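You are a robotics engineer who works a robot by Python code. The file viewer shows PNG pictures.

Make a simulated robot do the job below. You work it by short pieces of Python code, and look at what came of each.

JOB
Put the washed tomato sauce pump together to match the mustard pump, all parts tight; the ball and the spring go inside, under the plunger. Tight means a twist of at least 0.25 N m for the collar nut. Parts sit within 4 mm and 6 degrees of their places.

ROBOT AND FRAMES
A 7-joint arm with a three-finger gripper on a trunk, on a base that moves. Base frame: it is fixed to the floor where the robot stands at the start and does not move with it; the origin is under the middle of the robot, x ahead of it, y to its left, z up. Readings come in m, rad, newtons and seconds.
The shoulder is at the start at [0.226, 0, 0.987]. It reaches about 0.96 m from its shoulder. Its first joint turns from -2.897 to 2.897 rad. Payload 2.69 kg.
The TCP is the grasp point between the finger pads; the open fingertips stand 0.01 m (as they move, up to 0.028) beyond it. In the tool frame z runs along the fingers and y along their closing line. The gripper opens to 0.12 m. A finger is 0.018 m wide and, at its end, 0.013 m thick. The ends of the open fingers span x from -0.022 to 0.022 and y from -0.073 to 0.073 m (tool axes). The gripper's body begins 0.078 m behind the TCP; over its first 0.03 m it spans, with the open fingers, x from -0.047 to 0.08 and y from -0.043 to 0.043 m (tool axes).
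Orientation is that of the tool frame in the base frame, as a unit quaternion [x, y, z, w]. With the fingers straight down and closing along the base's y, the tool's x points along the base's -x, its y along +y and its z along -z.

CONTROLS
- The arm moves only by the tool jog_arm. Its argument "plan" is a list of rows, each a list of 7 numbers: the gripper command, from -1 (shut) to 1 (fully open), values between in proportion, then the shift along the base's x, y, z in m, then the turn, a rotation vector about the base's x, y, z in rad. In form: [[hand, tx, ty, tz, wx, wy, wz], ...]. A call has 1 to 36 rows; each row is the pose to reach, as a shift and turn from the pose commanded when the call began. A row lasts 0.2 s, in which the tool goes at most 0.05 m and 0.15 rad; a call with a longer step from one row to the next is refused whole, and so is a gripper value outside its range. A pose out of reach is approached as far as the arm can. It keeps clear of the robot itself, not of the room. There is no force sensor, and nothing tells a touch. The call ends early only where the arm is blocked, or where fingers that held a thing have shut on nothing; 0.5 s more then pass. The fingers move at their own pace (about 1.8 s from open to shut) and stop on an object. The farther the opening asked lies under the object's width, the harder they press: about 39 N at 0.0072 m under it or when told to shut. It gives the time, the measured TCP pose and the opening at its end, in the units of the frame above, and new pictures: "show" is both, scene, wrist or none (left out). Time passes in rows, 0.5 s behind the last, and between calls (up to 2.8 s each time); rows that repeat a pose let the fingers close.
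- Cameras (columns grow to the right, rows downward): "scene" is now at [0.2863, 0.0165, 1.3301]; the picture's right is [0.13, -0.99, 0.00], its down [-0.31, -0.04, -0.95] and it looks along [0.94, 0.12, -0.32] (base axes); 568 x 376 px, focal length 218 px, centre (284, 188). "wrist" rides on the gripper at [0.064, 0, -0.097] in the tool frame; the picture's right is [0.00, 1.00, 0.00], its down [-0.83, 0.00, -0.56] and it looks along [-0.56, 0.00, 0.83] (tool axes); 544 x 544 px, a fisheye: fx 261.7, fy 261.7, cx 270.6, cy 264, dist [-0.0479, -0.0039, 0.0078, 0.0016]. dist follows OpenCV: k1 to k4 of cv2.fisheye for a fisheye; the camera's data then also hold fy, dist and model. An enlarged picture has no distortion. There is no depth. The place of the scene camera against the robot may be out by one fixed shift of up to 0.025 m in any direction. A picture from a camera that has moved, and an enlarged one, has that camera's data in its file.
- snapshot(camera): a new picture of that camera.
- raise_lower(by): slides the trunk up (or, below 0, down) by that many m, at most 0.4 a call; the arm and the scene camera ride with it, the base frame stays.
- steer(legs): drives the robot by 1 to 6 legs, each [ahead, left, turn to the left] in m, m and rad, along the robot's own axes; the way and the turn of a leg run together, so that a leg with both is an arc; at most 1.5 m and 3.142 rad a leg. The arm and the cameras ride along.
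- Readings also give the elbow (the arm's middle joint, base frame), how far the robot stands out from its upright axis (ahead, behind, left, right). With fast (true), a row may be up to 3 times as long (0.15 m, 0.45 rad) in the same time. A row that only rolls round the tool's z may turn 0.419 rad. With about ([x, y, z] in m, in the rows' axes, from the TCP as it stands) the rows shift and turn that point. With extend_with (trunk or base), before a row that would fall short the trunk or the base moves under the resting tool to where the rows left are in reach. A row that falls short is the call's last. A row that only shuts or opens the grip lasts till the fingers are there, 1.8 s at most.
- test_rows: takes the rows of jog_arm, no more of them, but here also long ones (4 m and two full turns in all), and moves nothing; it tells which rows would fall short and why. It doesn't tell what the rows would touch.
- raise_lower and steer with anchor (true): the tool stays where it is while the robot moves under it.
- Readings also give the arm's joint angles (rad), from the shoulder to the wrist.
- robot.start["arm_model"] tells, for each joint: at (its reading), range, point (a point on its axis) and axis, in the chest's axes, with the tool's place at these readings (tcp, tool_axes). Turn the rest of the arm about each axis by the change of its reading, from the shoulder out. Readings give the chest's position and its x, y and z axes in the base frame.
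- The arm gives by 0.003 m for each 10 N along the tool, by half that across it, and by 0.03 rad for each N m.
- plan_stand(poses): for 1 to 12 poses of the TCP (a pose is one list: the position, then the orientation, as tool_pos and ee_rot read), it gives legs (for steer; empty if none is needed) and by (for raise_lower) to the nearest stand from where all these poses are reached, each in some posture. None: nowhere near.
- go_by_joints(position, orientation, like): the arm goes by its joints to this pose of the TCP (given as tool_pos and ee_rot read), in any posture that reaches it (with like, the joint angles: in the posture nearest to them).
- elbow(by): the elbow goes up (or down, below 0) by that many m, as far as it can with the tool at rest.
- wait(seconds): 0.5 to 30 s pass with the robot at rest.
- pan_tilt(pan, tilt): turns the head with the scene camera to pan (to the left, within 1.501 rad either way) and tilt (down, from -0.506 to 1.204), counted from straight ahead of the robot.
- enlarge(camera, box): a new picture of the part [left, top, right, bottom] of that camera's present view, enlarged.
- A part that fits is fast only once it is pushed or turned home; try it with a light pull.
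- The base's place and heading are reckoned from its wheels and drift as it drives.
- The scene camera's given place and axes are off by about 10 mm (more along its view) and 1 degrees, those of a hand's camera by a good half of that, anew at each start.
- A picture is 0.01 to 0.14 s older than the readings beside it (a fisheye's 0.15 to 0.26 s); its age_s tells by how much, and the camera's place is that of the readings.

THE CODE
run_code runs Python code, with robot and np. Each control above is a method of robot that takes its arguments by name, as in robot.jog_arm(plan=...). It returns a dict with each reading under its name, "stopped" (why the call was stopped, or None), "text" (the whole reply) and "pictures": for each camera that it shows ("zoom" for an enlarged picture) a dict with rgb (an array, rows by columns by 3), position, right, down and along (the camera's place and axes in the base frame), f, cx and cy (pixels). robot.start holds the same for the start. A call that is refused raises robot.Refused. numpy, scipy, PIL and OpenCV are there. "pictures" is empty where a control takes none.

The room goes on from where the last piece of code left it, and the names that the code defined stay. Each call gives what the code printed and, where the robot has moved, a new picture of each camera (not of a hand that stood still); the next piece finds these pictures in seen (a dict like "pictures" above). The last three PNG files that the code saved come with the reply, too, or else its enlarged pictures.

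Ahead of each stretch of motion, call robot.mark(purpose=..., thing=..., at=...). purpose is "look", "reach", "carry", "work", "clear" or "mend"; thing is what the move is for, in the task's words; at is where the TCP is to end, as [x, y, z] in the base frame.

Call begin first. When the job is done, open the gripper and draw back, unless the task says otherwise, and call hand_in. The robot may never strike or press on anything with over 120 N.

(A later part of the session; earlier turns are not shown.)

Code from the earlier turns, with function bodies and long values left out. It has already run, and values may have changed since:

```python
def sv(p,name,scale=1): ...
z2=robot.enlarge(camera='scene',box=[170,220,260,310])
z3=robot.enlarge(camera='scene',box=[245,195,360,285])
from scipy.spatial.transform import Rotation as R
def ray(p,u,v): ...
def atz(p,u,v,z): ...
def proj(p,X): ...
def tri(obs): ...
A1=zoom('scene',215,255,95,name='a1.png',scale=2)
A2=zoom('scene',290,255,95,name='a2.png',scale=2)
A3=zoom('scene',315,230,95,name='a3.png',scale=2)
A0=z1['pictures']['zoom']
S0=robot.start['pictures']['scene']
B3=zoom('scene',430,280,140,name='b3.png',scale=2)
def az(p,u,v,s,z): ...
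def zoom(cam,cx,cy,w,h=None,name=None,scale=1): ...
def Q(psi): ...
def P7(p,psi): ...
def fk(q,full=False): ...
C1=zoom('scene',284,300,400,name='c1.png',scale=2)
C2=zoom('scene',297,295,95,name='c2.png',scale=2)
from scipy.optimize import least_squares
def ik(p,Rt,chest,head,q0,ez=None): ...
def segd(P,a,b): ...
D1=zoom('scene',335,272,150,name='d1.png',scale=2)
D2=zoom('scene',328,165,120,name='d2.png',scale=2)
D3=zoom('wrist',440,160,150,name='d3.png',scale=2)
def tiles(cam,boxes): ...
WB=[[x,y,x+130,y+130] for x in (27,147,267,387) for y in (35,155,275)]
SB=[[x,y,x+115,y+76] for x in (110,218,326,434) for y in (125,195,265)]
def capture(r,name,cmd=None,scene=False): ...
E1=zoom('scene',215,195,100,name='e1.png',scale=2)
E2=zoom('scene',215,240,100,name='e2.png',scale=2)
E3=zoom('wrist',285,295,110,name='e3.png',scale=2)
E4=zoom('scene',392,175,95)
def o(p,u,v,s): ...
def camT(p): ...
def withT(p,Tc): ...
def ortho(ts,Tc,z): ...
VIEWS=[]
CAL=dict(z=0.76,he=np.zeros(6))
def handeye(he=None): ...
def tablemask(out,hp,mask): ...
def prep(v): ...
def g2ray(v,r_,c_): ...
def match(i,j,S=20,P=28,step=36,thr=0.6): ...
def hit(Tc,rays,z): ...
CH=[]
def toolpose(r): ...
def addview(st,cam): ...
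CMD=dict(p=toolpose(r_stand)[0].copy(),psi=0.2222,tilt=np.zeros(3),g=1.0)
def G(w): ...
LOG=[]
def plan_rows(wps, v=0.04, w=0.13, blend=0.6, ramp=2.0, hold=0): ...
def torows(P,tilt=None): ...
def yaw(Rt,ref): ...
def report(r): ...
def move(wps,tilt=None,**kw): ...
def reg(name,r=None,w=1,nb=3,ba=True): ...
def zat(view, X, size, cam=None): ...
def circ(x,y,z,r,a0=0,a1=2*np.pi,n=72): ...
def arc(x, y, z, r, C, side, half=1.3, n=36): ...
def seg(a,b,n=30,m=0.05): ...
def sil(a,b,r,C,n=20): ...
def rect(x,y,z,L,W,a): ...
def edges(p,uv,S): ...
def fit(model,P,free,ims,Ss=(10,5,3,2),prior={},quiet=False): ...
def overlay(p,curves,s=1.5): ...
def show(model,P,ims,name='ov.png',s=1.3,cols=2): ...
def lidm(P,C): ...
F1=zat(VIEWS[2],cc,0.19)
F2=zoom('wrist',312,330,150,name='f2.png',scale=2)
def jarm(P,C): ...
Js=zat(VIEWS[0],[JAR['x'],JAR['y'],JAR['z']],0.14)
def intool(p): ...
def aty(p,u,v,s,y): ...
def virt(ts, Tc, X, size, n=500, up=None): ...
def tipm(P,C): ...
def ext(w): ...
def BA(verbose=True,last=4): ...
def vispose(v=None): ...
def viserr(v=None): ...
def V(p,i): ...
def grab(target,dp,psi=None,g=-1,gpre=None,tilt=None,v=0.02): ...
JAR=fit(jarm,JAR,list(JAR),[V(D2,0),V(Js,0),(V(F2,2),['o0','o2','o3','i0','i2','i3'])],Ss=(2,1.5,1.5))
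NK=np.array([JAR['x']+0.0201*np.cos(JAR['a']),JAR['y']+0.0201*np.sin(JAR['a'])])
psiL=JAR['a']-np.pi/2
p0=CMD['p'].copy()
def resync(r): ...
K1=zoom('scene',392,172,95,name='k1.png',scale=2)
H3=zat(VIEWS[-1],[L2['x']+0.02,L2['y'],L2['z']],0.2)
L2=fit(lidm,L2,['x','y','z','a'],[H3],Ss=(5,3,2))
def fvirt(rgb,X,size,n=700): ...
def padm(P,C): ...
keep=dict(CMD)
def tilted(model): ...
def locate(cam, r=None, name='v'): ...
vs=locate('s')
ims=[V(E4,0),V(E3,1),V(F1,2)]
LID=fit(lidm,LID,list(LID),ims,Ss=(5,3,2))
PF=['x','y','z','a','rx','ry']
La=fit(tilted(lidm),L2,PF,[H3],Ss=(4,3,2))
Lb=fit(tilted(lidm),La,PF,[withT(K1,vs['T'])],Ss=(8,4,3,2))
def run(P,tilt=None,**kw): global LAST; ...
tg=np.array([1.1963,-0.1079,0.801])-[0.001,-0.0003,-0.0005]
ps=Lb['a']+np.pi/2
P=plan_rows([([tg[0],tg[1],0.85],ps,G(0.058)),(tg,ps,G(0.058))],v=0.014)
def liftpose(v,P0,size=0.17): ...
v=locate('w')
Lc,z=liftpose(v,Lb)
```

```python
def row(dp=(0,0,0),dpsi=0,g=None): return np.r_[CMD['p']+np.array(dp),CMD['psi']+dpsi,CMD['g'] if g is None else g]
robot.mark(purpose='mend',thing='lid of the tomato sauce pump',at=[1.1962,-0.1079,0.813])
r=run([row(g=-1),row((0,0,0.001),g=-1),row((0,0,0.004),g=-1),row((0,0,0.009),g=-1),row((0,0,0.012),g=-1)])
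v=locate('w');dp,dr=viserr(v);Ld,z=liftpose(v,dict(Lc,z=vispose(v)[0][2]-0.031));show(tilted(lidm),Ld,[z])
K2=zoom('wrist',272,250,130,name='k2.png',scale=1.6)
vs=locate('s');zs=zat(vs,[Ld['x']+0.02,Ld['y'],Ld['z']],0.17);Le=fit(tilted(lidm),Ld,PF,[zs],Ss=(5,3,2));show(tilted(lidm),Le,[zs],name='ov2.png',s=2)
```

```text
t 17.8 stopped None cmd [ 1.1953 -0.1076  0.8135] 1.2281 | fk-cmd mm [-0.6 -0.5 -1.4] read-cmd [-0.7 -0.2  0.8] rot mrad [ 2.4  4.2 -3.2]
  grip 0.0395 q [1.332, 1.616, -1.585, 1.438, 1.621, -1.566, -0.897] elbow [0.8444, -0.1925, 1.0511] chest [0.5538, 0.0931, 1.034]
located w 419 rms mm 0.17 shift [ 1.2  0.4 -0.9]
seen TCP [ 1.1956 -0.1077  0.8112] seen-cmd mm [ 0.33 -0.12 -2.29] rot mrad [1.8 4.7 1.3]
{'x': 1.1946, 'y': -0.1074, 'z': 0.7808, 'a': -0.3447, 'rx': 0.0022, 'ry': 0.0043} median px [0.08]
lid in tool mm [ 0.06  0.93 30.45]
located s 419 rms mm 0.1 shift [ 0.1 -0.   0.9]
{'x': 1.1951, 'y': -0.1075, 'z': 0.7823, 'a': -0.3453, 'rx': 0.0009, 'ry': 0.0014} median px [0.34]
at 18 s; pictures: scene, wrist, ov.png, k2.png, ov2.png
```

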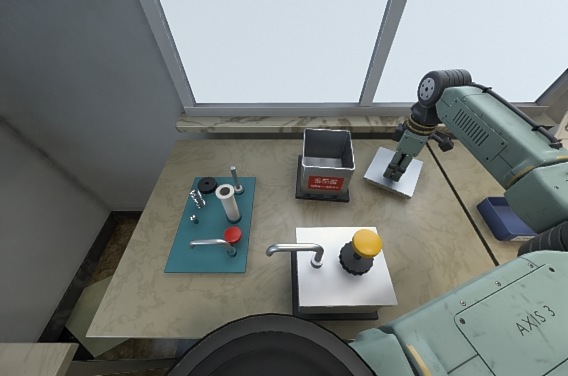

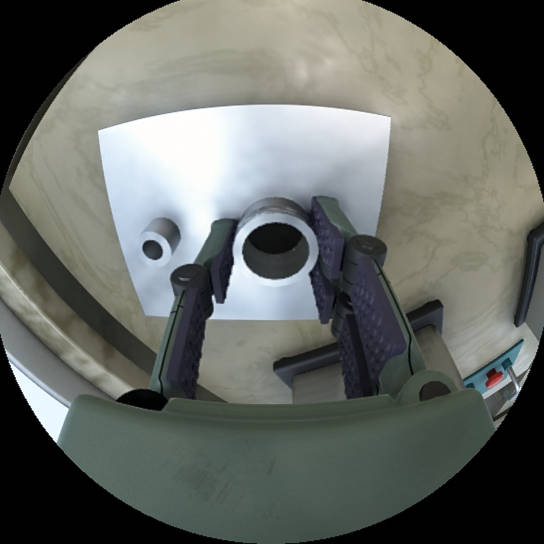

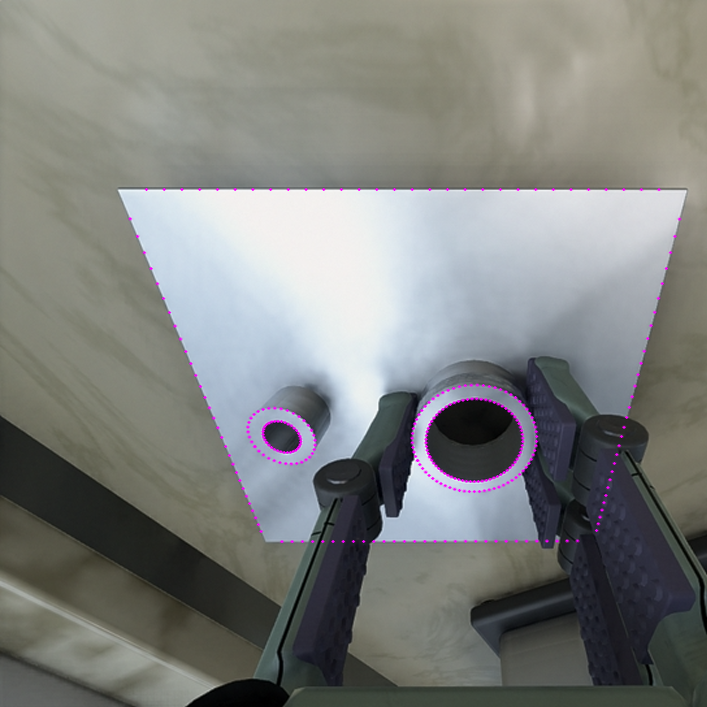

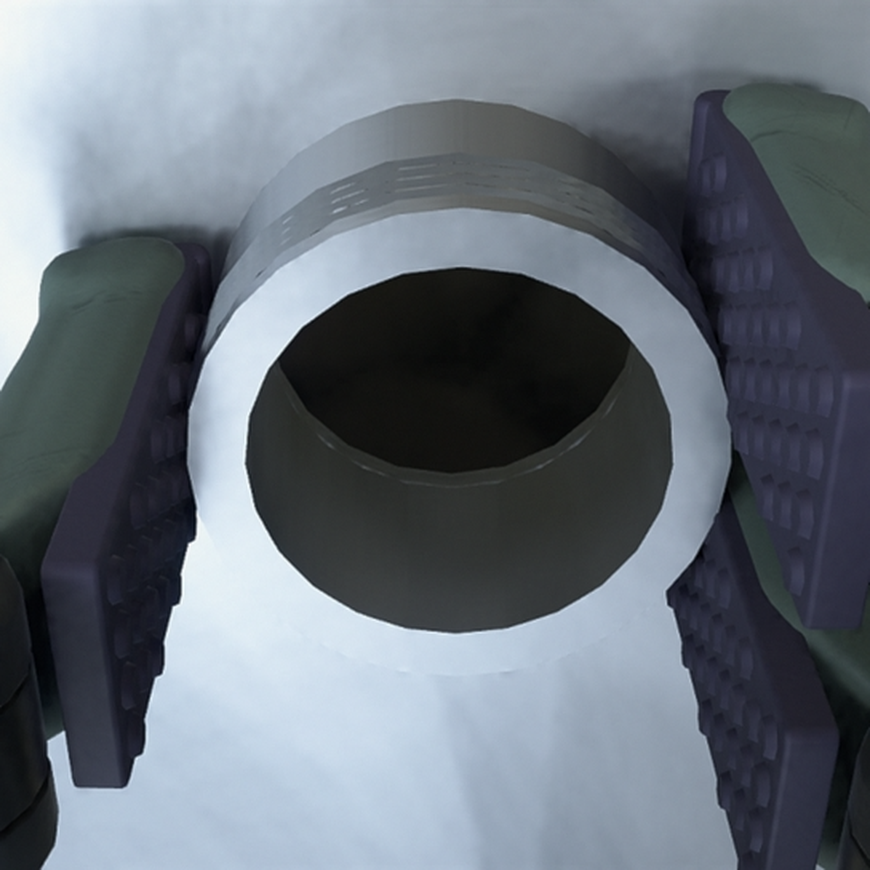

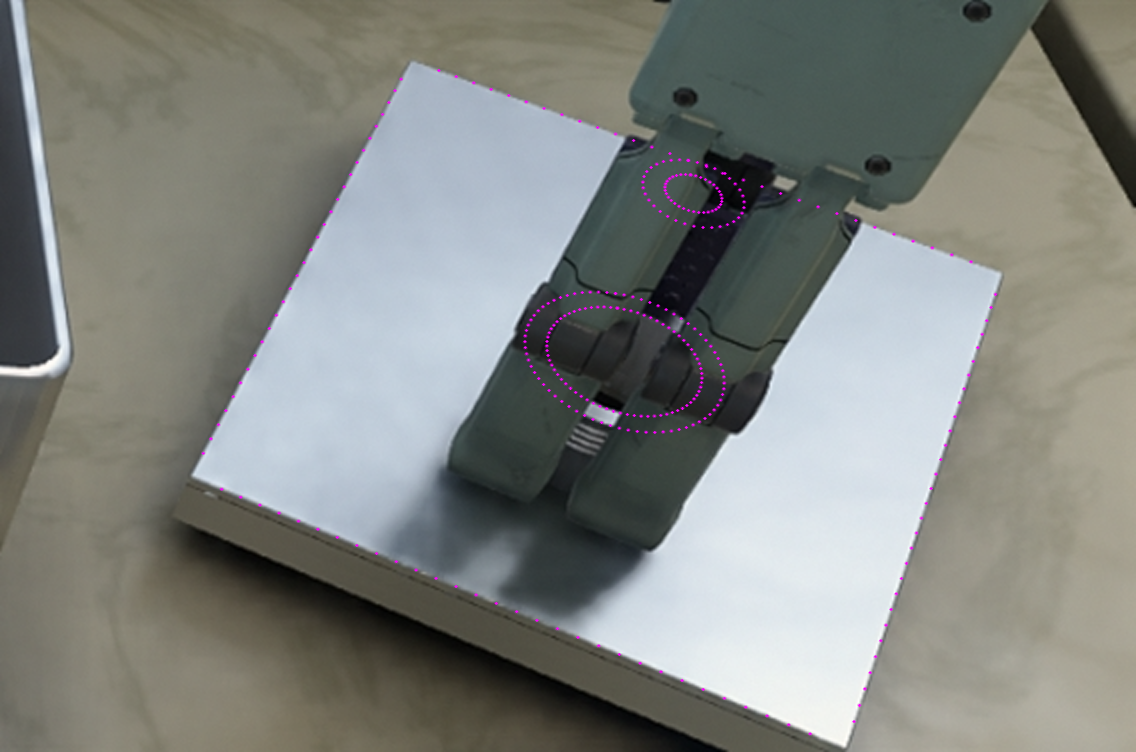

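```python
jims=lambda:[V(D2,0),V(Js,0),(V(F2,2),['o0','o2','o3','i0','i2','i3'])]
JAR=fit(jarm,JAR,list(JAR),jims(),Ss=(2,1.5,1.5));JAR['x']+=0.0004
NK=np.array([JAR['x']+0.0201*np.cos(JAR['a']),JAR['y']+0.0201*np.sin(JAR['a'])]);psiL=JAR['a']-np.pi/2
robot.mark(purpose='carry',thing='lid of the tomato sauce pump',at=[NK[0],NK[1],0.921])
p0=CMD['p'].copy()
r=move([(p0+[0,0,0.035],0.2,-1),([1.19,-0.10,0.958],-0.7,-1),([NK[0]-0.001,NK[1],0.962],psiL,-1),([NK[0]-0.001,NK[1],0.942],psiL,-1)],v=0.022,w=0.11)
st=reg('lidover2');dp,dr=viserr()
v=VIEWS[-1];p,Rv=vispose(v);c=p+Rv@np.array([0.00006,0.00093,0.03045])
Lf,z=liftpose(v,dict(Ld,x=c[0],y=c[1],z=c[2],a=yaw(Rv,psiL)-np.pi/2-0.003,rx=0,ry=0))
vs=locate('s');zs=zat(vs,[Lf['x']-0.03,Lf['y'],Lf['z']-0.03],0.19);Le=fit(tilted(lidm),Lf,PF,[zs],Ss=(5,3,2));show(tilted(lidm),Le,[zs,z],s=1.6)
JAR=fit(jarm,JAR,list(JAR),jims(),Ss=(2,1.5,1.5))
```

```text
{'x': 1.1521, 'y': 0.1, 'z': 0.887, 'L': 0.1499, 'W': 0.1295, 'a': 0.1192, 't': 0.0023} median px [0.62, 0.29, 0.35]
t 24.1 stopped None cmd [1.1714 0.1023 0.942 ] -1.4516 | fk-cmd mm [-0.   0.9 -1. ] read-cmd [-0.9  1.   1.2] rot mrad [0.4 2.2 2.4]
  grip 0.0393 q [1.11, 1.892, -1.497, 1.653, 1.899, -1.616, 2.234] elbow [0.8946, -0.1232, 1.1514] chest [0.5539, 0.0932, 1.0343]
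captured lidover2 5 8.7 s
he mm/mrad [ 1.02 -1.88 -1.1  -3.14 -1.83  1.63] z 0.7573 sd [0.37 0.49 0.4  1.   1.   3.52 0.78]
  vis-fk stand_s [ 18.55  -4.04 -27.2 ] [ 2.29 19.41 -8.99]
  vis-fk lidlo_w [ 0.73  0.42 -1.55] [-0.06  0.75  3.39]
  vis-fk lidover_w [ 0.56 -0.35 -4.53] [-0.39 -1.33 49.32]
  vis-fk afterslip_w [ 0.55 -0.34 -4.54] [-0.38 -1.36 49.32]
  vis-fk lidover2_w [ 0.05 -0.24  1.97] [0.04 1.3  2.43]
[(6, 0, 180, 0.18), (6, 1, 120, 0.22), (6, 2, 105, 0.21), (6, 5, 86, 0.12)]
seen TCP [1.1715 0.103  0.943 ] seen-cmd mm [0.03 0.65 0.95] rot mrad [0.5 3.5 4.8]
{'x': 1.1724, 'y': 0.1031, 'z': 0.9126, 'a': -3.0194, 'rx': 0.0017, 'ry': 0.0028} median px [0.11]
lid in tool mm [-0.02  1.03 30.35]
located s 419 rms mm 0.1 shift [0.2 0.  1. ]
{'x': 1.1721, 'y': 0.1036, 'z': 0.9114, 'a': -3.0195, 'rx': 0.0003, 'ry': 0.0056} median px [0.22]
{'x': 1.1518, 'y': 0.1, 'z': 0.8868, 'L': 0.1497, 'W': 0.1293, 'a': 0.1198, 't': 0.0023} median px [0.62, 0.29, 0.36]
at 24 s; pictures: scene, wrist, ov.png
```

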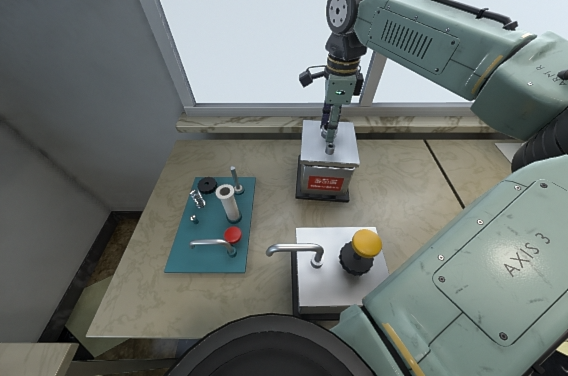

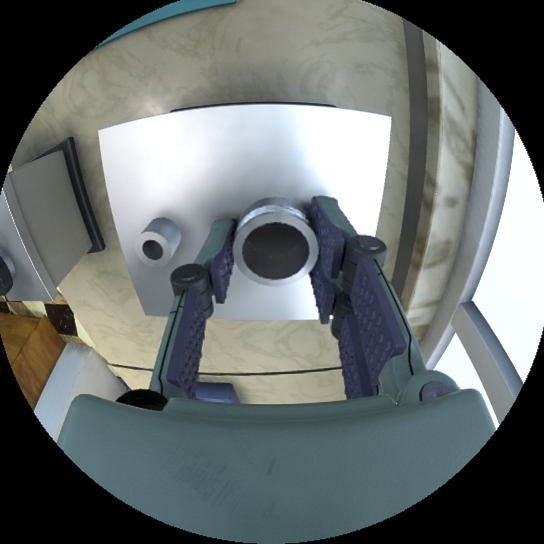

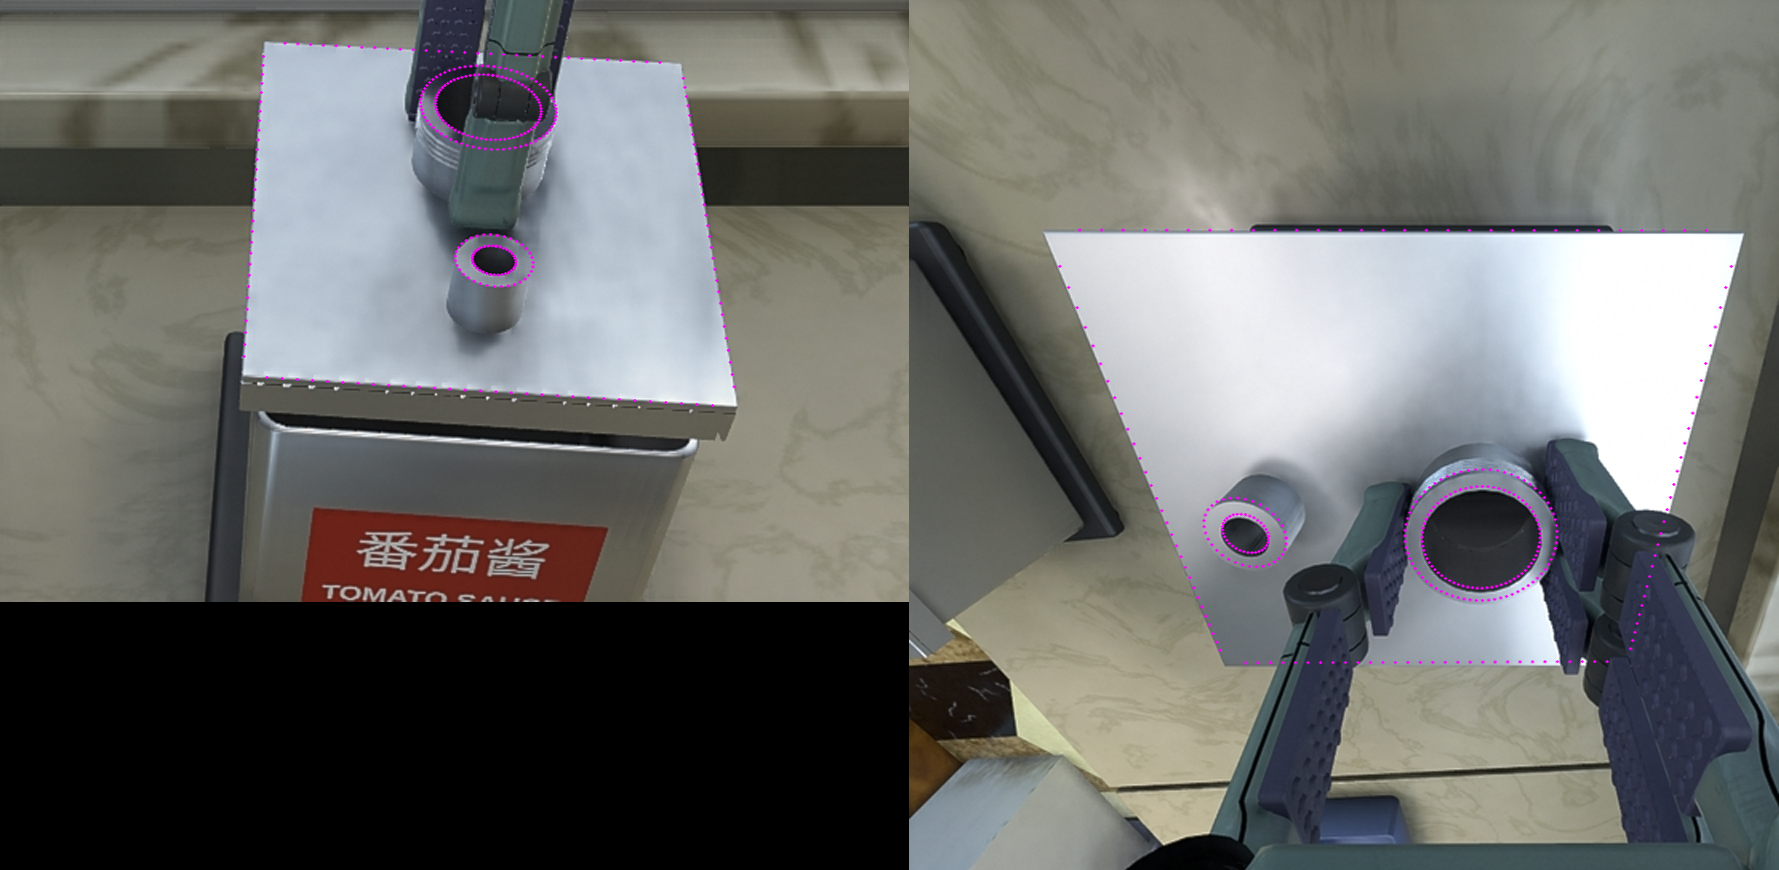

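```python
robot.mark(purpose='carry',thing='lid of the tomato sauce pump',at=[1.171,0.1024,0.92])
r=run(plan_rows([(CMD['p']+[-0.0003,-0.0009,-0.008],CMD['psi']-0.002,-1),(CMD['p']+[-0.0003,-0.0009,-0.0225],CMD['psi']-0.002,-1)],v=0.007))
v=locate('w');dp,dr=viserr(v);Lg,z=liftpose(v,dict(Lf,z=vispose(v)[0][2]-0.0304))
vs=locate('s');zs=zat(vs,[Lg['x']-0.03,Lg['y'],Lg['z']-0.03],0.19);Le=fit(tilted(lidm),Lg,PF,[zs],Ss=(5,3,2));show(tilted(lidm),Le,[zs,z],s=1.6)
# the mustard pump's lid for comparison
Ms=V(D1,0);Mw=V(D3,1)
k=[tri([o(Ms,*a,2),o(Mw,*b,2)])[0] for a,b in [((298,634),(922,623)),((1048,628),(466,625)),((877,37),(313,1014))]];print(np.array(k))
```

```text
t 25.6 stopped None cmd [1.1711 0.1014 0.9195] -1.4536 | fk-cmd mm [-0.9 -0.3 -0.2] read-cmd [-0.9  0.1  2.6] rot mrad [-0.   0.5  0.1]
  grip 0.0393 q [1.119, 1.862, -1.52, 1.681, 1.866, -1.588, 2.248] elbow [0.8936, -0.1348, 1.1422] chest [0.5537, 0.0931, 1.0344]
located w 712 rms mm 0.17 shift [0.5 0.8 1.5]
seen TCP [1.1708 0.102  0.9207] seen-cmd mm [-0.36  0.58  1.23] rot mrad [0.7 1.7 2.9]
{'x': 1.1717, 'y': 0.1021, 'z': 0.8904, 'a': -3.024, 'rx': 0.0012, 'ry': 0.001} median px [0.13]
lid in tool mm [-0.07  1.01 30.34]
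located s 425 rms mm 0.12 shift [-0.2 -0.1  1. ]
{'x': 1.1714, 'y': 0.1022, 'z': 0.8905, 'a': -3.0246, 'rx': -0.0005, 'ry': 0.0025} median px [0.25]
[[ 0.765   0.1096  0.89  ]
 [ 0.8    -0.0444  0.8905]
 [ 0.9338 -0.0139  0.8918]]
at 26 s; pictures: scene, wrist, ov.png
```

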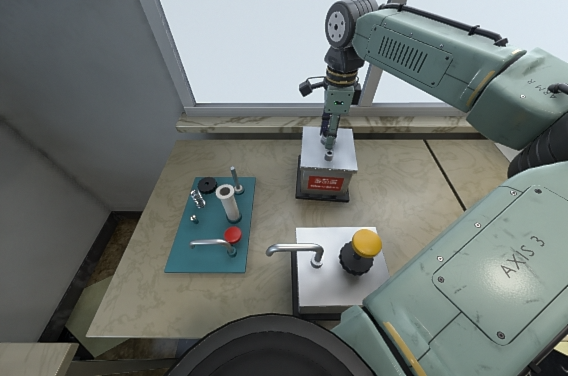

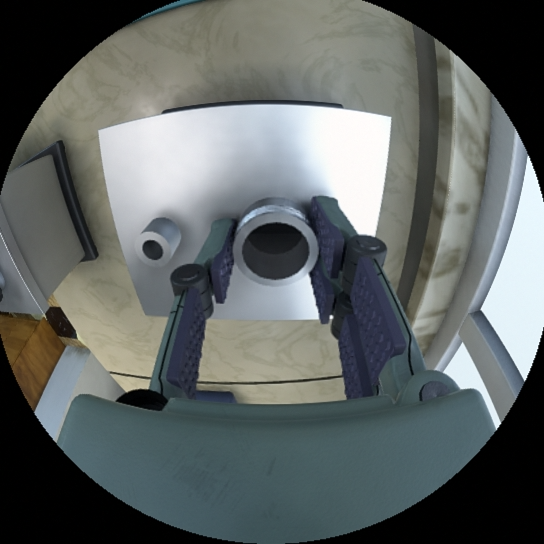

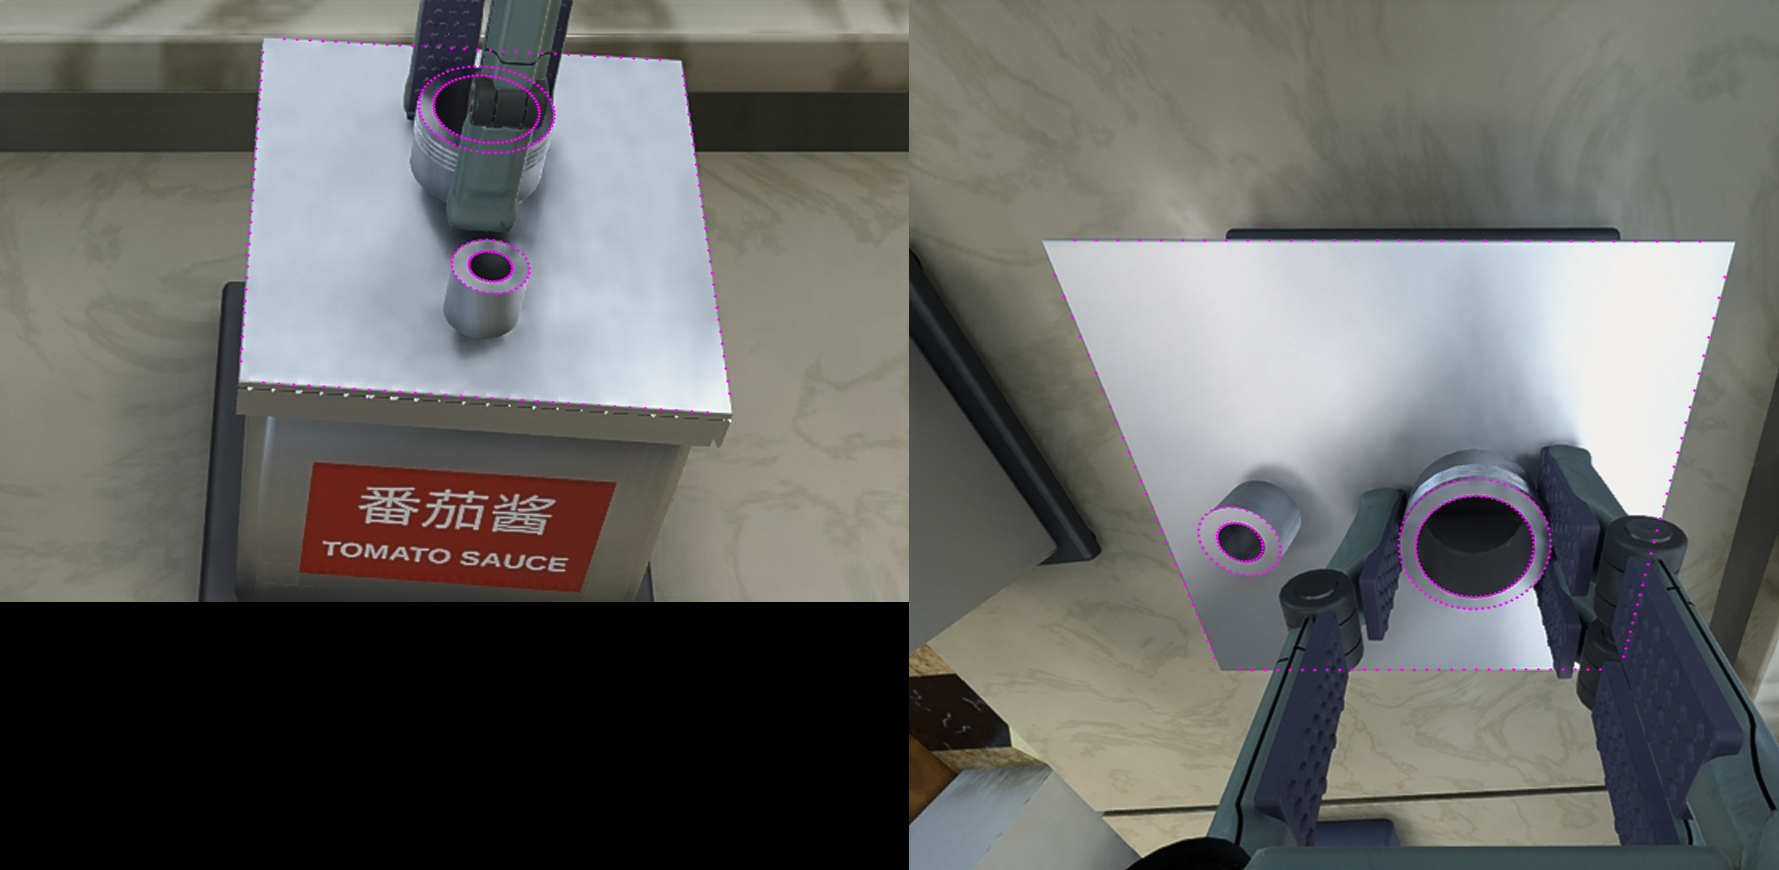

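```python
def locate_ts(ts,Tc,Ss=(90,30,8)):
    v=dict(name='x',cam='s',ts=ts,T=Tc,T0=Tc);VIEWS.append(v);i=len(VIEWS)-1
    try:
        for S in Ss:
            prep(v);m=match(i,0,S=S,thr=0.45,step=36);a=m[2];b=hit(VIEWS[0]['T'],m[3],CAL['z']);T_=v['T']
            up=lambda x:(T_[0]+x[:3],R.from_rotvec(x[3:]).as_matrix()@T_[1])
            s=least_squares(lambda x:np.r_[(hit(up(x),a,CAL['z'])-b).ravel()/0.0003,x/0.02],np.zeros(6),loss='soft_l1',x_scale=0.001);v['T']=up(s.x)
        print('located',len(a),'rms mm',round(float(np.sqrt((s.fun[:-6]**2).mean()))*0.3,2),'shift',((v['T'][0]-Tc[0])*1000).round(1))
    finally: VIEWS.pop()
    return v
v00=locate_ts([A0,A1,A2,A3,C1,C2,B3,z2['pictures']['zoom'],z3['pictures']['zoom']],camT(S0))
a1=withT(A1,v00['T']);a2=withT(A2,v00['T']);e1=V(E1,0);e2=V(E2,0)
PT={}
for nm,ob in dict(cyl=[o(a1,660,166,2),o(e1,680,333,2)],rod=[o(a1,715,70,2),o(e1,769,68,2)],nut=[o(a1,464,276,2),o(e1,473,245,2)],spring=[o(a1,381,282,2),o(e1,335,353,2)],ball=[o(a1,344,492,2),o(e1,326,638,2)],knob=[o(a1,692,565,2),o(e2,768,310,2)],
   mnut=[o(a2,713,343,2),o(Ms,737,257,2)],mknob=[o(a2,716,133,2),o(Ms,813,152,2)]).items():
    PT[nm],e=tri(ob);print(nm,PT[nm],np.round(e[0],4))
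ims=[virt(VIEWS[i]['ts'],VIEWS[i]['T'],[0.95,0.36,0.82],0.3,700,up=[0,0,1]) for i in (1,5)]
show(None,None,ims,s=1.2)
```

```text
located 401 rms mm 0.17 shift [ 29.6  -3.2 -22.6]
cyl [0.9583 0.3146 0.8846] 0.0
rod [1.0468 0.333  0.8644] 0.0001
nut [1.0405 0.4283 0.7823] 0.0001
spring [0.9749 0.4186 0.8257] 0.0002
ball [0.9228 0.4089 0.7885] 0.0002
knob [0.9002 0.2927 0.7914] 0.0006
mnut [0.8549 0.0278 0.9192] 0.0001
mknob [0.8535 0.0284 0.9792] 0.0003
at 26 s; pictures: ov.png
```

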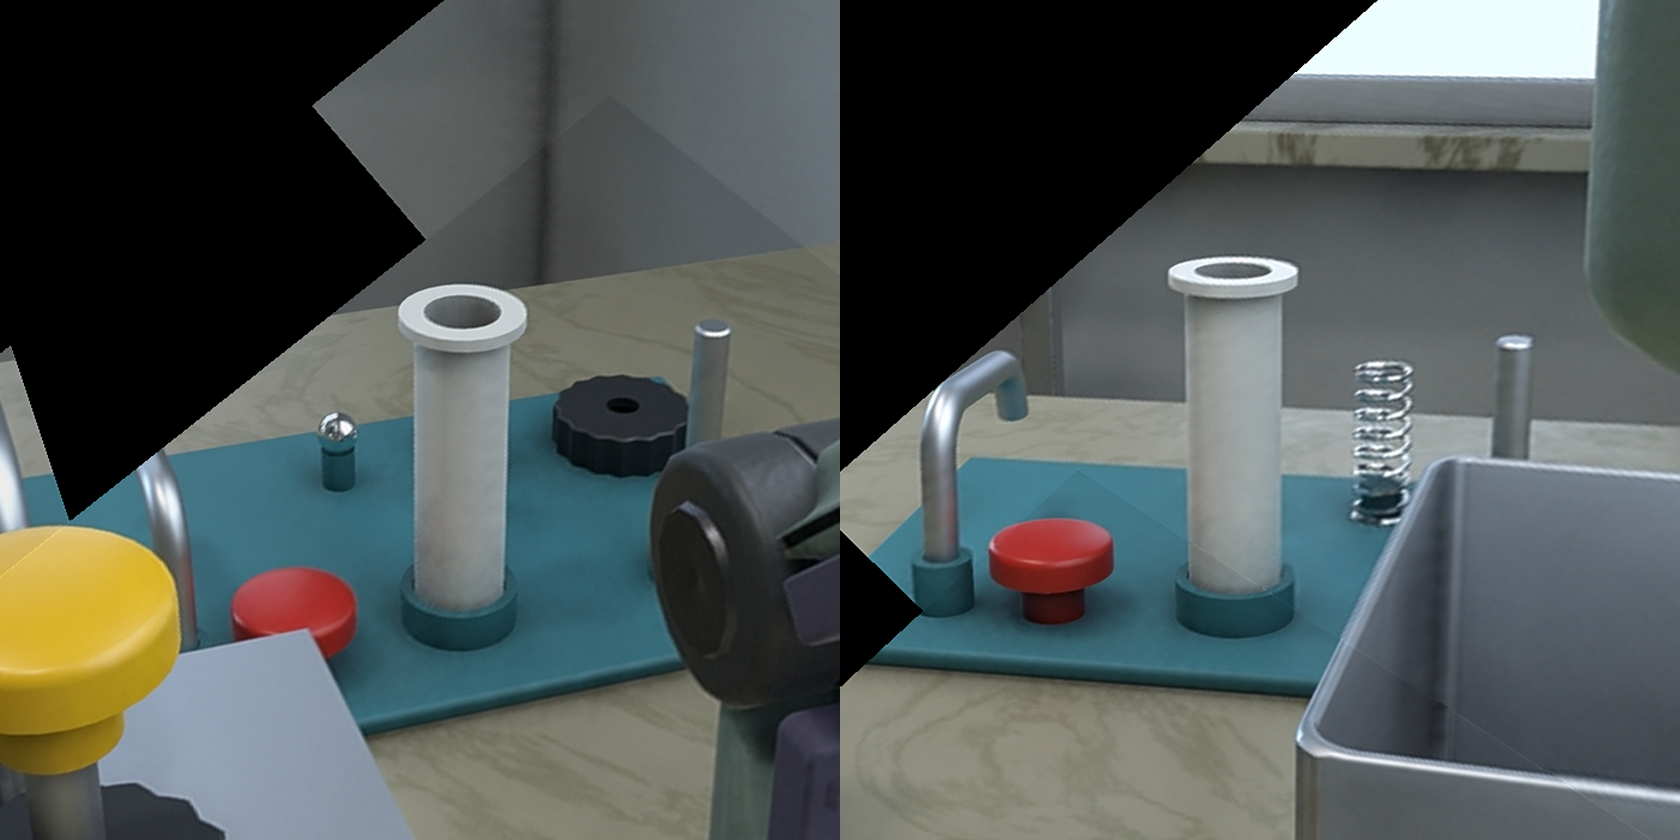

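```python
def side(i,X,size,n=420): return virt(VIEWS[i]['ts'],VIEWS[i]['T'],X,size,n,up=[0,0,1])
def cylm(P,C):
    x,y,z=P['x'],P['y'],P['z']
    return [('bore',circ(x,y,z,P['rb'])),('fl',circ(x,y,z,P['rf'])),('fl2',arc(x,y,z-P['tf'],P['rf'],C,0,1.1))]+[('sil',s) for s in sil([x,y,z-0.03],[x,y,z-0.10],P['r'],C)]+[('_bot',arc(x,y,z-P['h'],P['r'],C,0))]
def plm(P,C):
    x,y,z=P['x'],P['y'],P['z']
    return [('top',arc(x,y,z,P['rt'],C,1))]+[('sil',s) for s in sil([x,y,z-0.004],[x,y,z-0.035],P['r'],C)]+[('sil2',s) for s in sil([x,y,z-0.04],[x,y,z-0.08],P['r'],C)]+[('pis',arc(x,y,z-P['hp'],P['rp'],C,0,2.2))]+[('_bot',arc(x,y,z-P['h'],P['rp'],C,0))]
def sph(c,r,C,n=48):
    d=C-c;D=np.linalg.norm(d);e=d/D;a=np.cross(e,[0,0,1.]);a/=np.linalg.norm(a);b=np.cross(a,e);t=np.linspace(-0.6,np.pi+0.6,n)
    return c+e*r*r/D+r*np.sqrt(1-(r/D)**2)*(np.outer(np.cos(t),a)+np.outer(np.sin(t),b))
def ballm(P,C): return [('b',sph(np.array([P['x'],P['y'],P['z']]),P['r'],C))]
def nutm(P,C):
    x,y,z=P['x'],P['y'],P['z'];out=[('hole',circ(x,y,z,P['rh'],n=40))];n=P.get('n',16)
    vs_=[np.array([x+(P['ro'] if i%2==0 else P['ri'])*np.cos(P['a']+i*np.pi/n),y+(P['ro'] if i%2==0 else P['ri'])*np.sin(P['a']+i*np.pi/n),z]) for i in range(2*n+1)]
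    return out+[('rim',seg(vs_[i],vs_[i+1],3,0.25)) for i in range(2*n)]
def knobm(P,C):
    x,y,z=P['x'],P['y'],P['z']
    return [('top',arc(x,y,z-P['d1'],P['r'],C,1,1.4)),('bot',arc(x,y,z-P['d2'],P['r'],C,0,1.4)),('hub',arc(x,y,z-P['h'],P['rh'],C,0,1.3))]
def springm(P,C):
    x,y,z=P['x'],P['y'],P['z']
    return [('top',circ(x,y,z,P['r'])),('bot',arc(x,y,z-P['h'],P['r'],C,0))]+[('sil',s) for s in sil([x,y,z],[x,y,z-P['h']],P['r'],C)]
def D3_(k,**kw): return dict(x=PT[k][0],y=PT[k][1],z=PT[k][2],rx=0,ry=0,**kw)
CYL=D3_('cyl',rb=0.0122,rf=0.0203,tf=0.004,r=0.0151,h=0.122)
c=PT['cyl']-[0,0,0.055];ic=[a1,e1,side(1,c,0.16),side(5,c,0.16)]
CYL=fit(tilted(cylm),CYL,['x','y','z','rx','ry','rb','rf','tf','r'],ic,Ss=(4,3,2));show(tilted(cylm),CYL,ic,'m1.png')
PL=D3_('rod',rt=0.0055,r=0.006,hp=0.087,rp=0.0114,h=0.102)
c=PT['rod']-[0,0,0.045];ip=[(a1,['top','sil']),e1,(side(1,c,0.16),['top','sil']),(side(5,c,0.16),['top','sil'])]
PL=fit(plm,PL,['x','y','z','r','hp','rp'],ip,Ss=(4,3,2));show(plm,PL,ip,'m2.png')
BALL=D3_('ball',r=0.008);ib=[a1,e1,side(1,PT['ball'],0.08,300)];BALL=fit(ballm,BALL,['x','y','z','r'],ib,Ss=(3,2))
NUT=D3_('nut',rh=0.0067,ro=0.0295,ri=0.0278,a=0.222);NUT=fit(nutm,NUT,['x','y','z','rh','ro','ri','a'],[a1,e1],Ss=(3,2,2))
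KN=D3_('knob',r=0.021,d1=0.002,d2=0.014,rh=0.011,h=0.029);k5=side(5,PT['knob'],0.1,300);KN=fit(knobm,KN,['x','y','r','d1','d2','rh','h'],[(a1,['top','bot']),(e2,['top','bot']),k5],Ss=(4,3,2))
SP=D3_('spring',r=0.011,h=0.063)
allm=lambda P,C:ballm(BALL,C)+nutm(NUT,C)+knobm(KN,C)+springm(SP,C)
show(allm,None,[a1,e1,e2,side(5,[0.93,0.35,0.79],0.2,520)],'m3.png')
```

```text
{'x': 0.9586, 'y': 0.3147, 'z': 0.8844, 'rx': -0.0003, 'ry': -0.0, 'rb': 0.0122, 'rf': 0.0205, 'tf': 0.0041, 'r': 0.0156} median px [0.07, 0.08, 0.08, 0.17]
{'x': 1.0467, 'y': 0.3334, 'z': 0.865, 'r': 0.0059, 'hp': 0.0858, 'rp': 0.0117} median px [0.12, 0.07, 0.15, 0.94]
{'x': 0.9233, 'y': 0.4098, 'z': 0.7878, 'r': 0.0078} median px [0.77, 0.33, 0.52]
{'x': 1.0395, 'y': 0.4275, 'z': 0.7827, 'rh': 0.0062, 'ro': 0.0281, 'ri': 0.0263, 'a': 0.1965} median px [0.41, 0.22]
{'x': 0.9002, 'y': 0.2935, 'r': 0.0202, 'd1': -0.0002, 'd2': 0.0117, 'rh': 0.0105, 'h': 0.0292} median px [0.32, 0.25, 0.35]
at 26 s; pictures: m1.png, m2.png, m3.png
```

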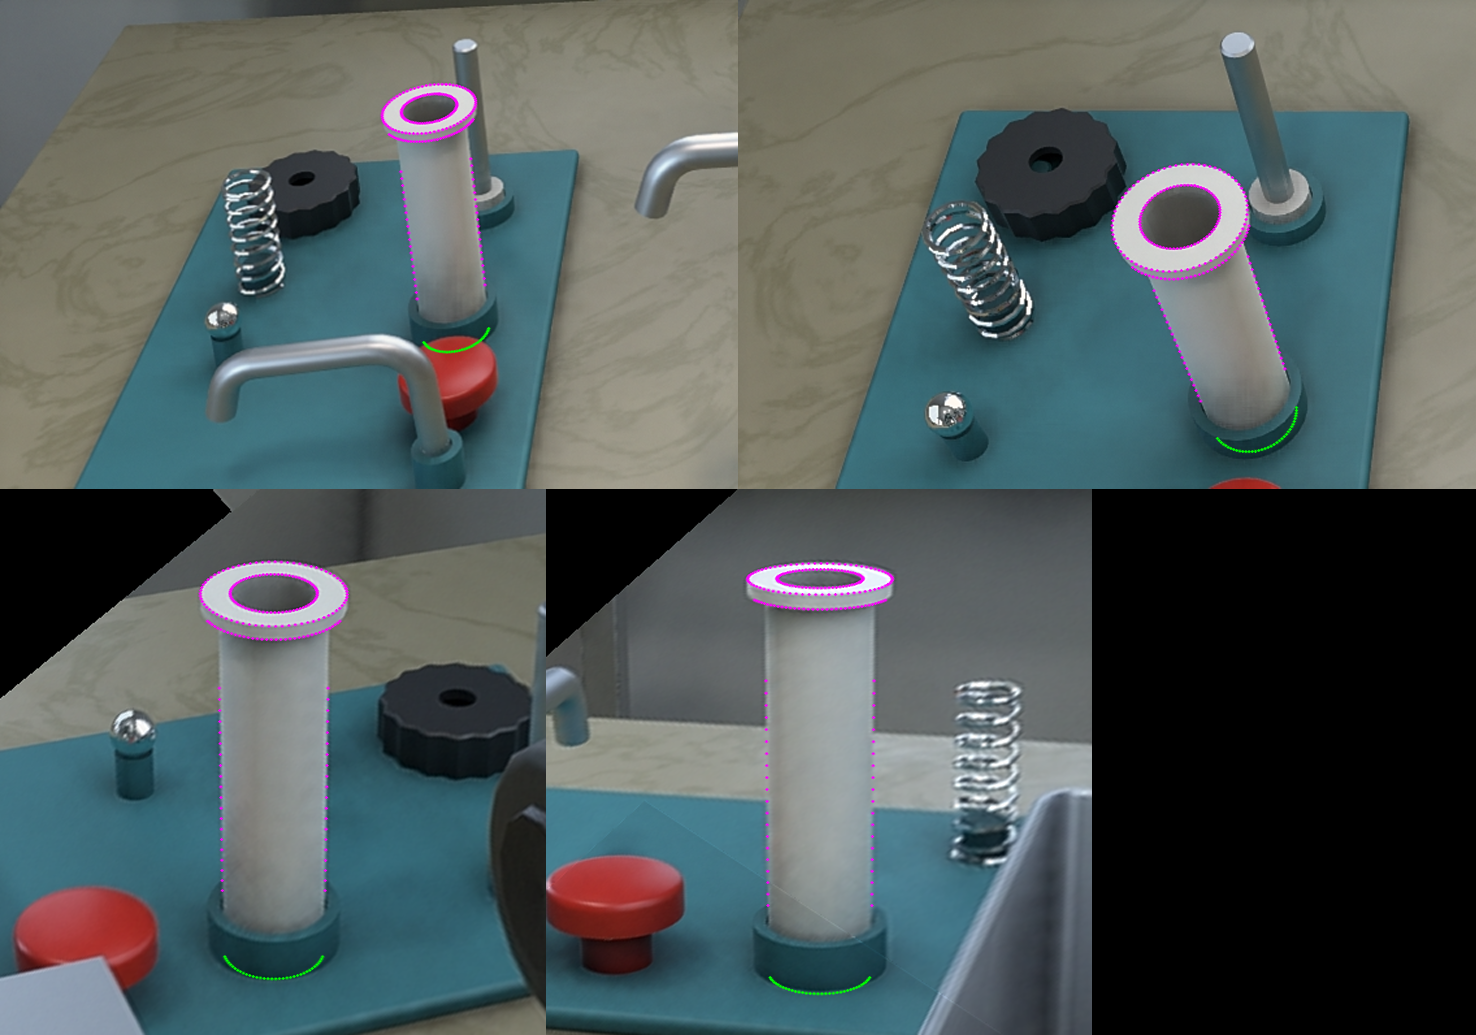

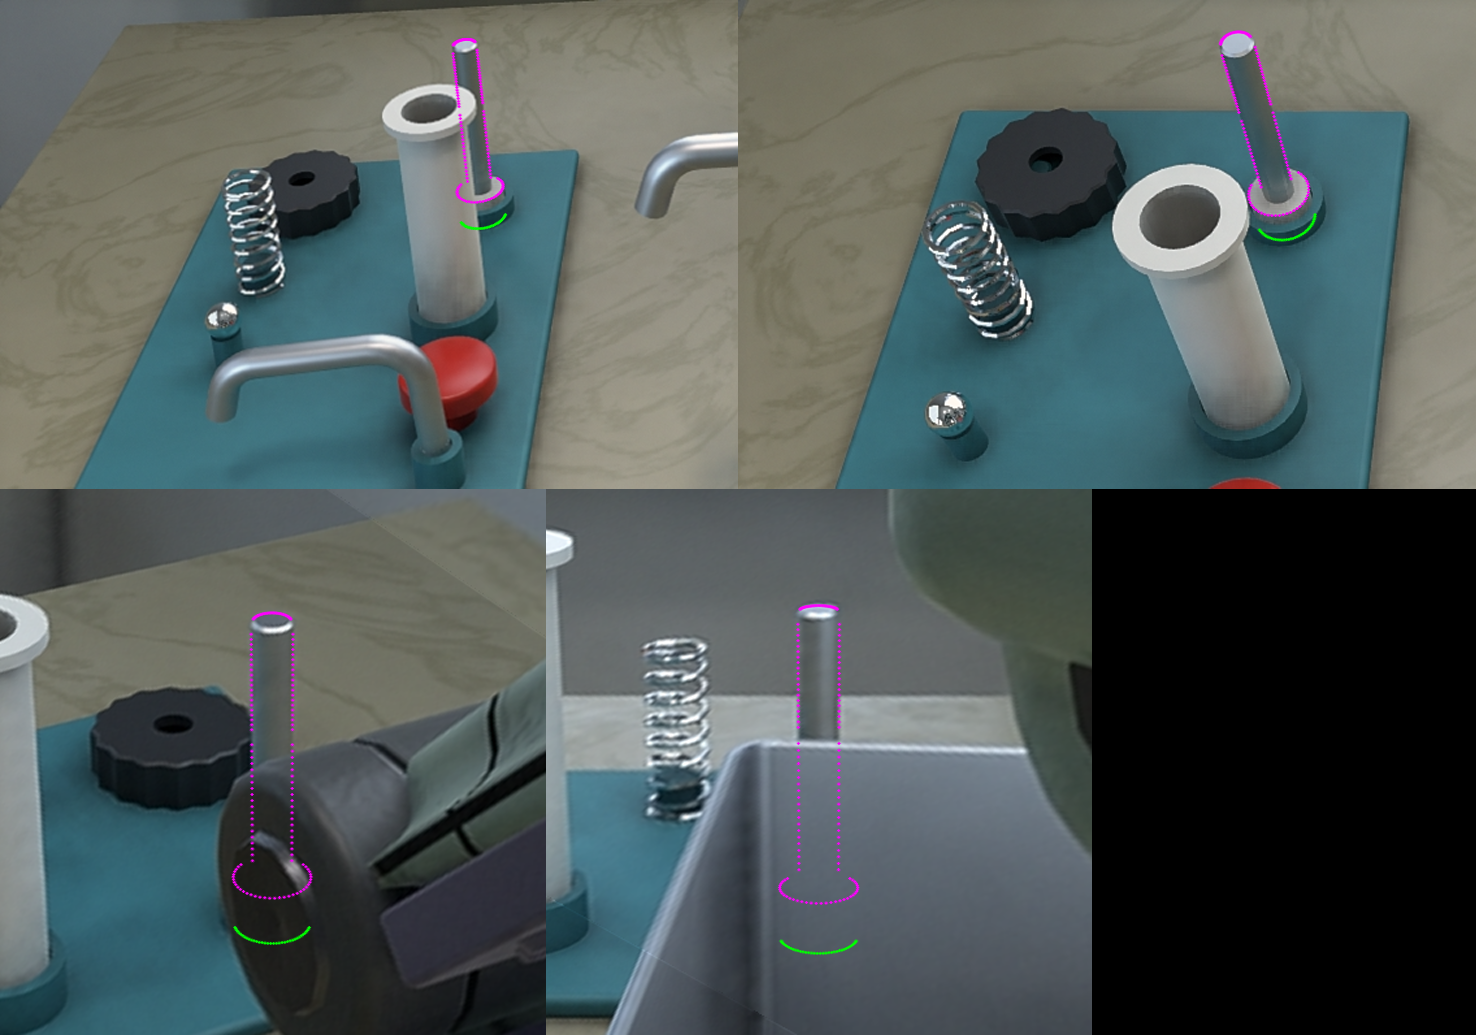

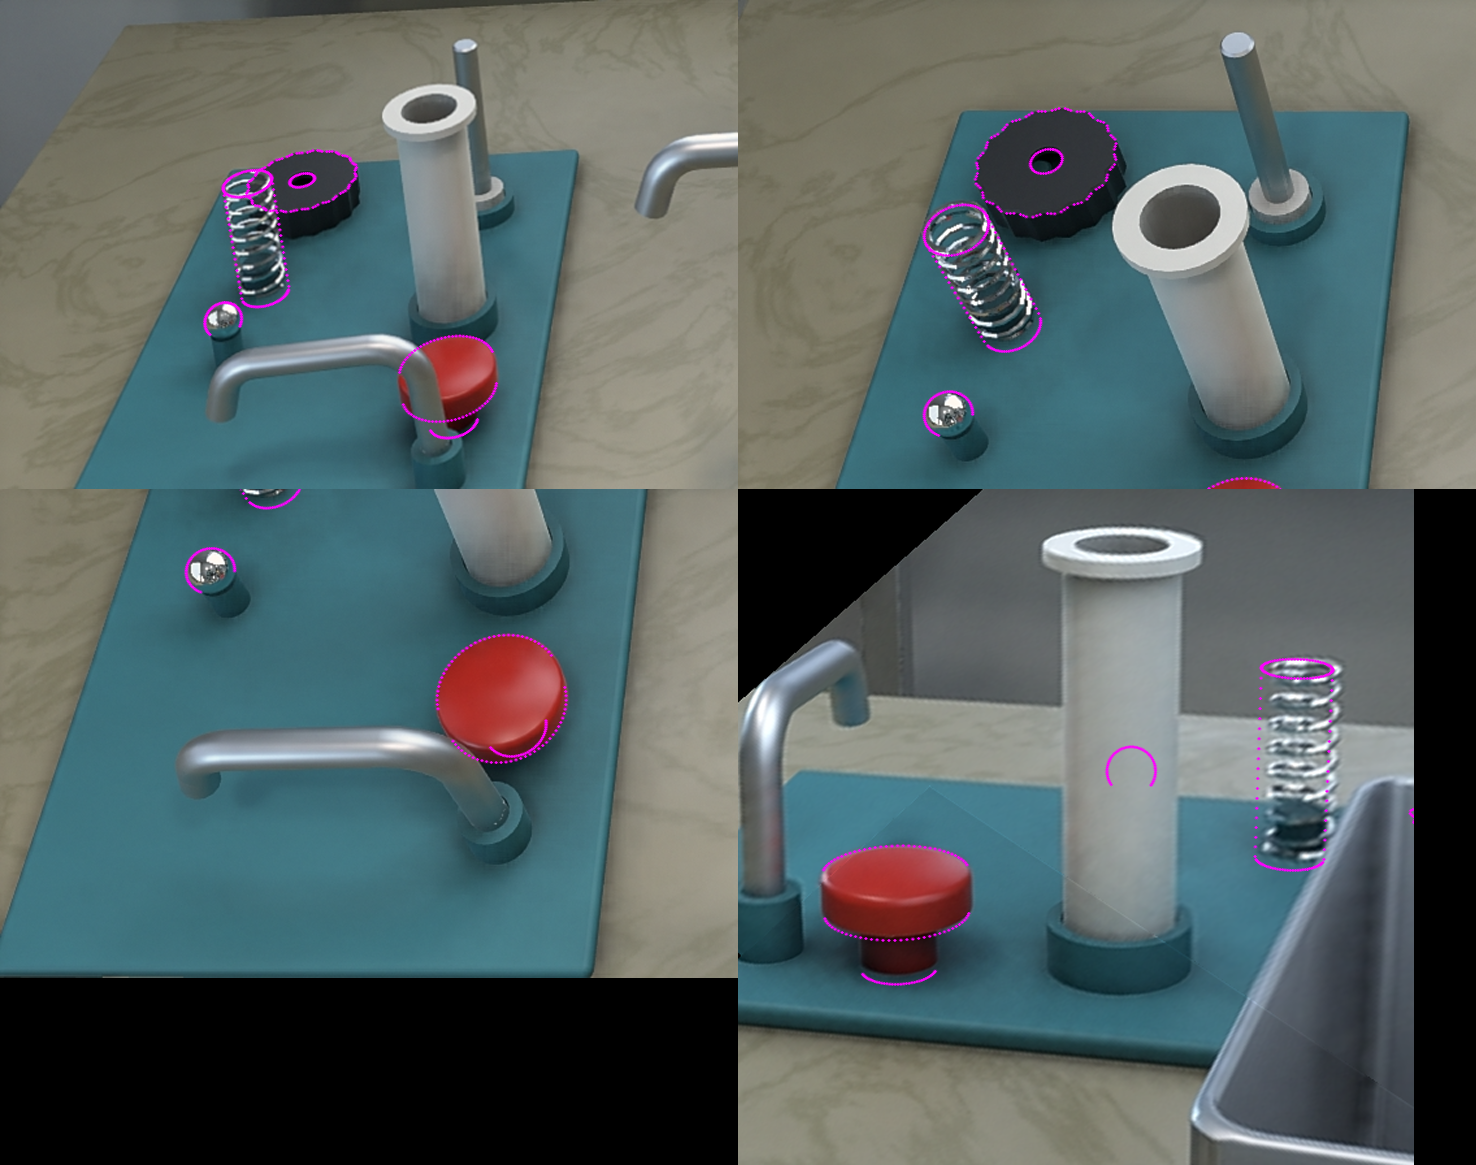

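```python
def ease(P):
    # let the last row be a very small one, so the pictures show the arm at rest
    if len(P)>1 and np.linalg.norm(P[-1,:3]-P[-2,:3])>0.0012:
        return np.vstack([P[:-1],P[-1]+(P[-2]-P[-1])*0.1,P[-1]])
    return P
def move(wps,tilt=None,pre=None,**kw):
    g0=CMD['g']
    if pre is not None: CMD['g']=pre
    P=ease(plan_rows(wps,**kw))
    if pre is not None: P=np.vstack([row(g=pre),P])
    CMD['g']=g0
    return run(P,tilt)
robot.mark(purpose='clear',thing='lid of the tomato sauce pump',at=[1.171,0.102,0.92])
r=run([row(g=G(0.062))])
robot.mark(purpose='reach',thing='pump cylinder',at=[CYL['x'],CYL['y'],0.906])
g=G(0.062);p0=CMD['p'].copy()
r=move([(p0+[0,0,0.055],CMD['psi'],g),([CYL['x'],CYL['y'],0.965],-0.55,g),([CYL['x'],CYL['y'],0.922],-0.55,g)],v=0.035)
st=reg('cylpre');dp,dr=viserr()
z=zat(VIEWS[-1],[CYL['x'],CYL['y'],CYL['z']-0.03],0.1)
C2_=fit(tilted(cylm),CYL,['x','y','z','rx','ry','rb','r'],[z],Ss=(8,4,2))
zz=[zat(VIEWS[-1],[P['x'],P['y'],P['z']-0.02],0.1) for P in (BALL,SP,PL)]
show(lambda P,C:tilted(cylm)(C2_,C)+allm(P,C)+plm(PL,C),None,[z]+zz)
```

```text
t 26.4 stopped None cmd [1.1711 0.1014 0.9195] -1.4536 | fk-cmd mm [-0.6 -0.3 -1.2] read-cmd [0.2 0.3 0.5] rot mrad [ 0. -1.  1.]
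  grip 0.0617 q [1.119, 1.859, -1.52, 1.682, 1.862, -1.587, 2.248] elbow [0.8936, -0.1348, 1.1422] chest [0.5537, 0.0932, 1.0343]
t 29.7 stopped None cmd [0.9586 0.3147 0.922 ] -0.55 | fk-cmd mm [-0.2 -0.6 -0.2] read-cmd [-0.6  0.1  1.5] rot mrad [-3.  -0.1 -5.5]
  grip 0.0617 q [0.808, 1.848, -1.339, 2.21, 1.93, -1.588, 2.215] elbow [0.9574, -0.0461, 1.1395] chest [0.5537, 0.0931, 1.0335]
captured cylpre 6 6.6 s
he mm/mrad [ 0.83 -1.92 -1.14 -3.11 -1.41  0.27] z 0.758 sd [0.35 0.43 0.4  0.89 0.89 2.74 0.65]
  vis-fk stand_s [ 19.21  -4.71 -27.53] [ 2.27 19.48 -8.51]
  vis-fk lidover_w [ 0.47 -0.4  -4.33] [-0.05 -1.53 48.43]
  vis-fk afterslip_w [ 0.47 -0.4  -4.34] [-0.03 -1.56 48.44]
  vis-fk lidover2_w [-0.21 -0.68  1.82] [-0.45  1.21  1.62]
  vis-fk cylpre_w [-0.03  0.52  0.53] [0.72 1.47 3.78]
[(7, 0, 217, 0.17), (7, 1, 121, 0.26), (7, 2, 81, 0.21), (7, 6, 74, 0.21)]
seen TCP [0.9583 0.3147 0.9223] seen-cmd mm [-0.25 -0.07  0.34] rot mrad [-2.3  1.3 -1.7]
{'x': 0.9589, 'y': 0.3136, 'z': 0.884, 'rx': -0.0001, 'ry': -0.0015, 'rb': 0.0124, 'r': 0.0156} median px [0.12]
at 30 s; pictures: scene, wrist, ov.png
```

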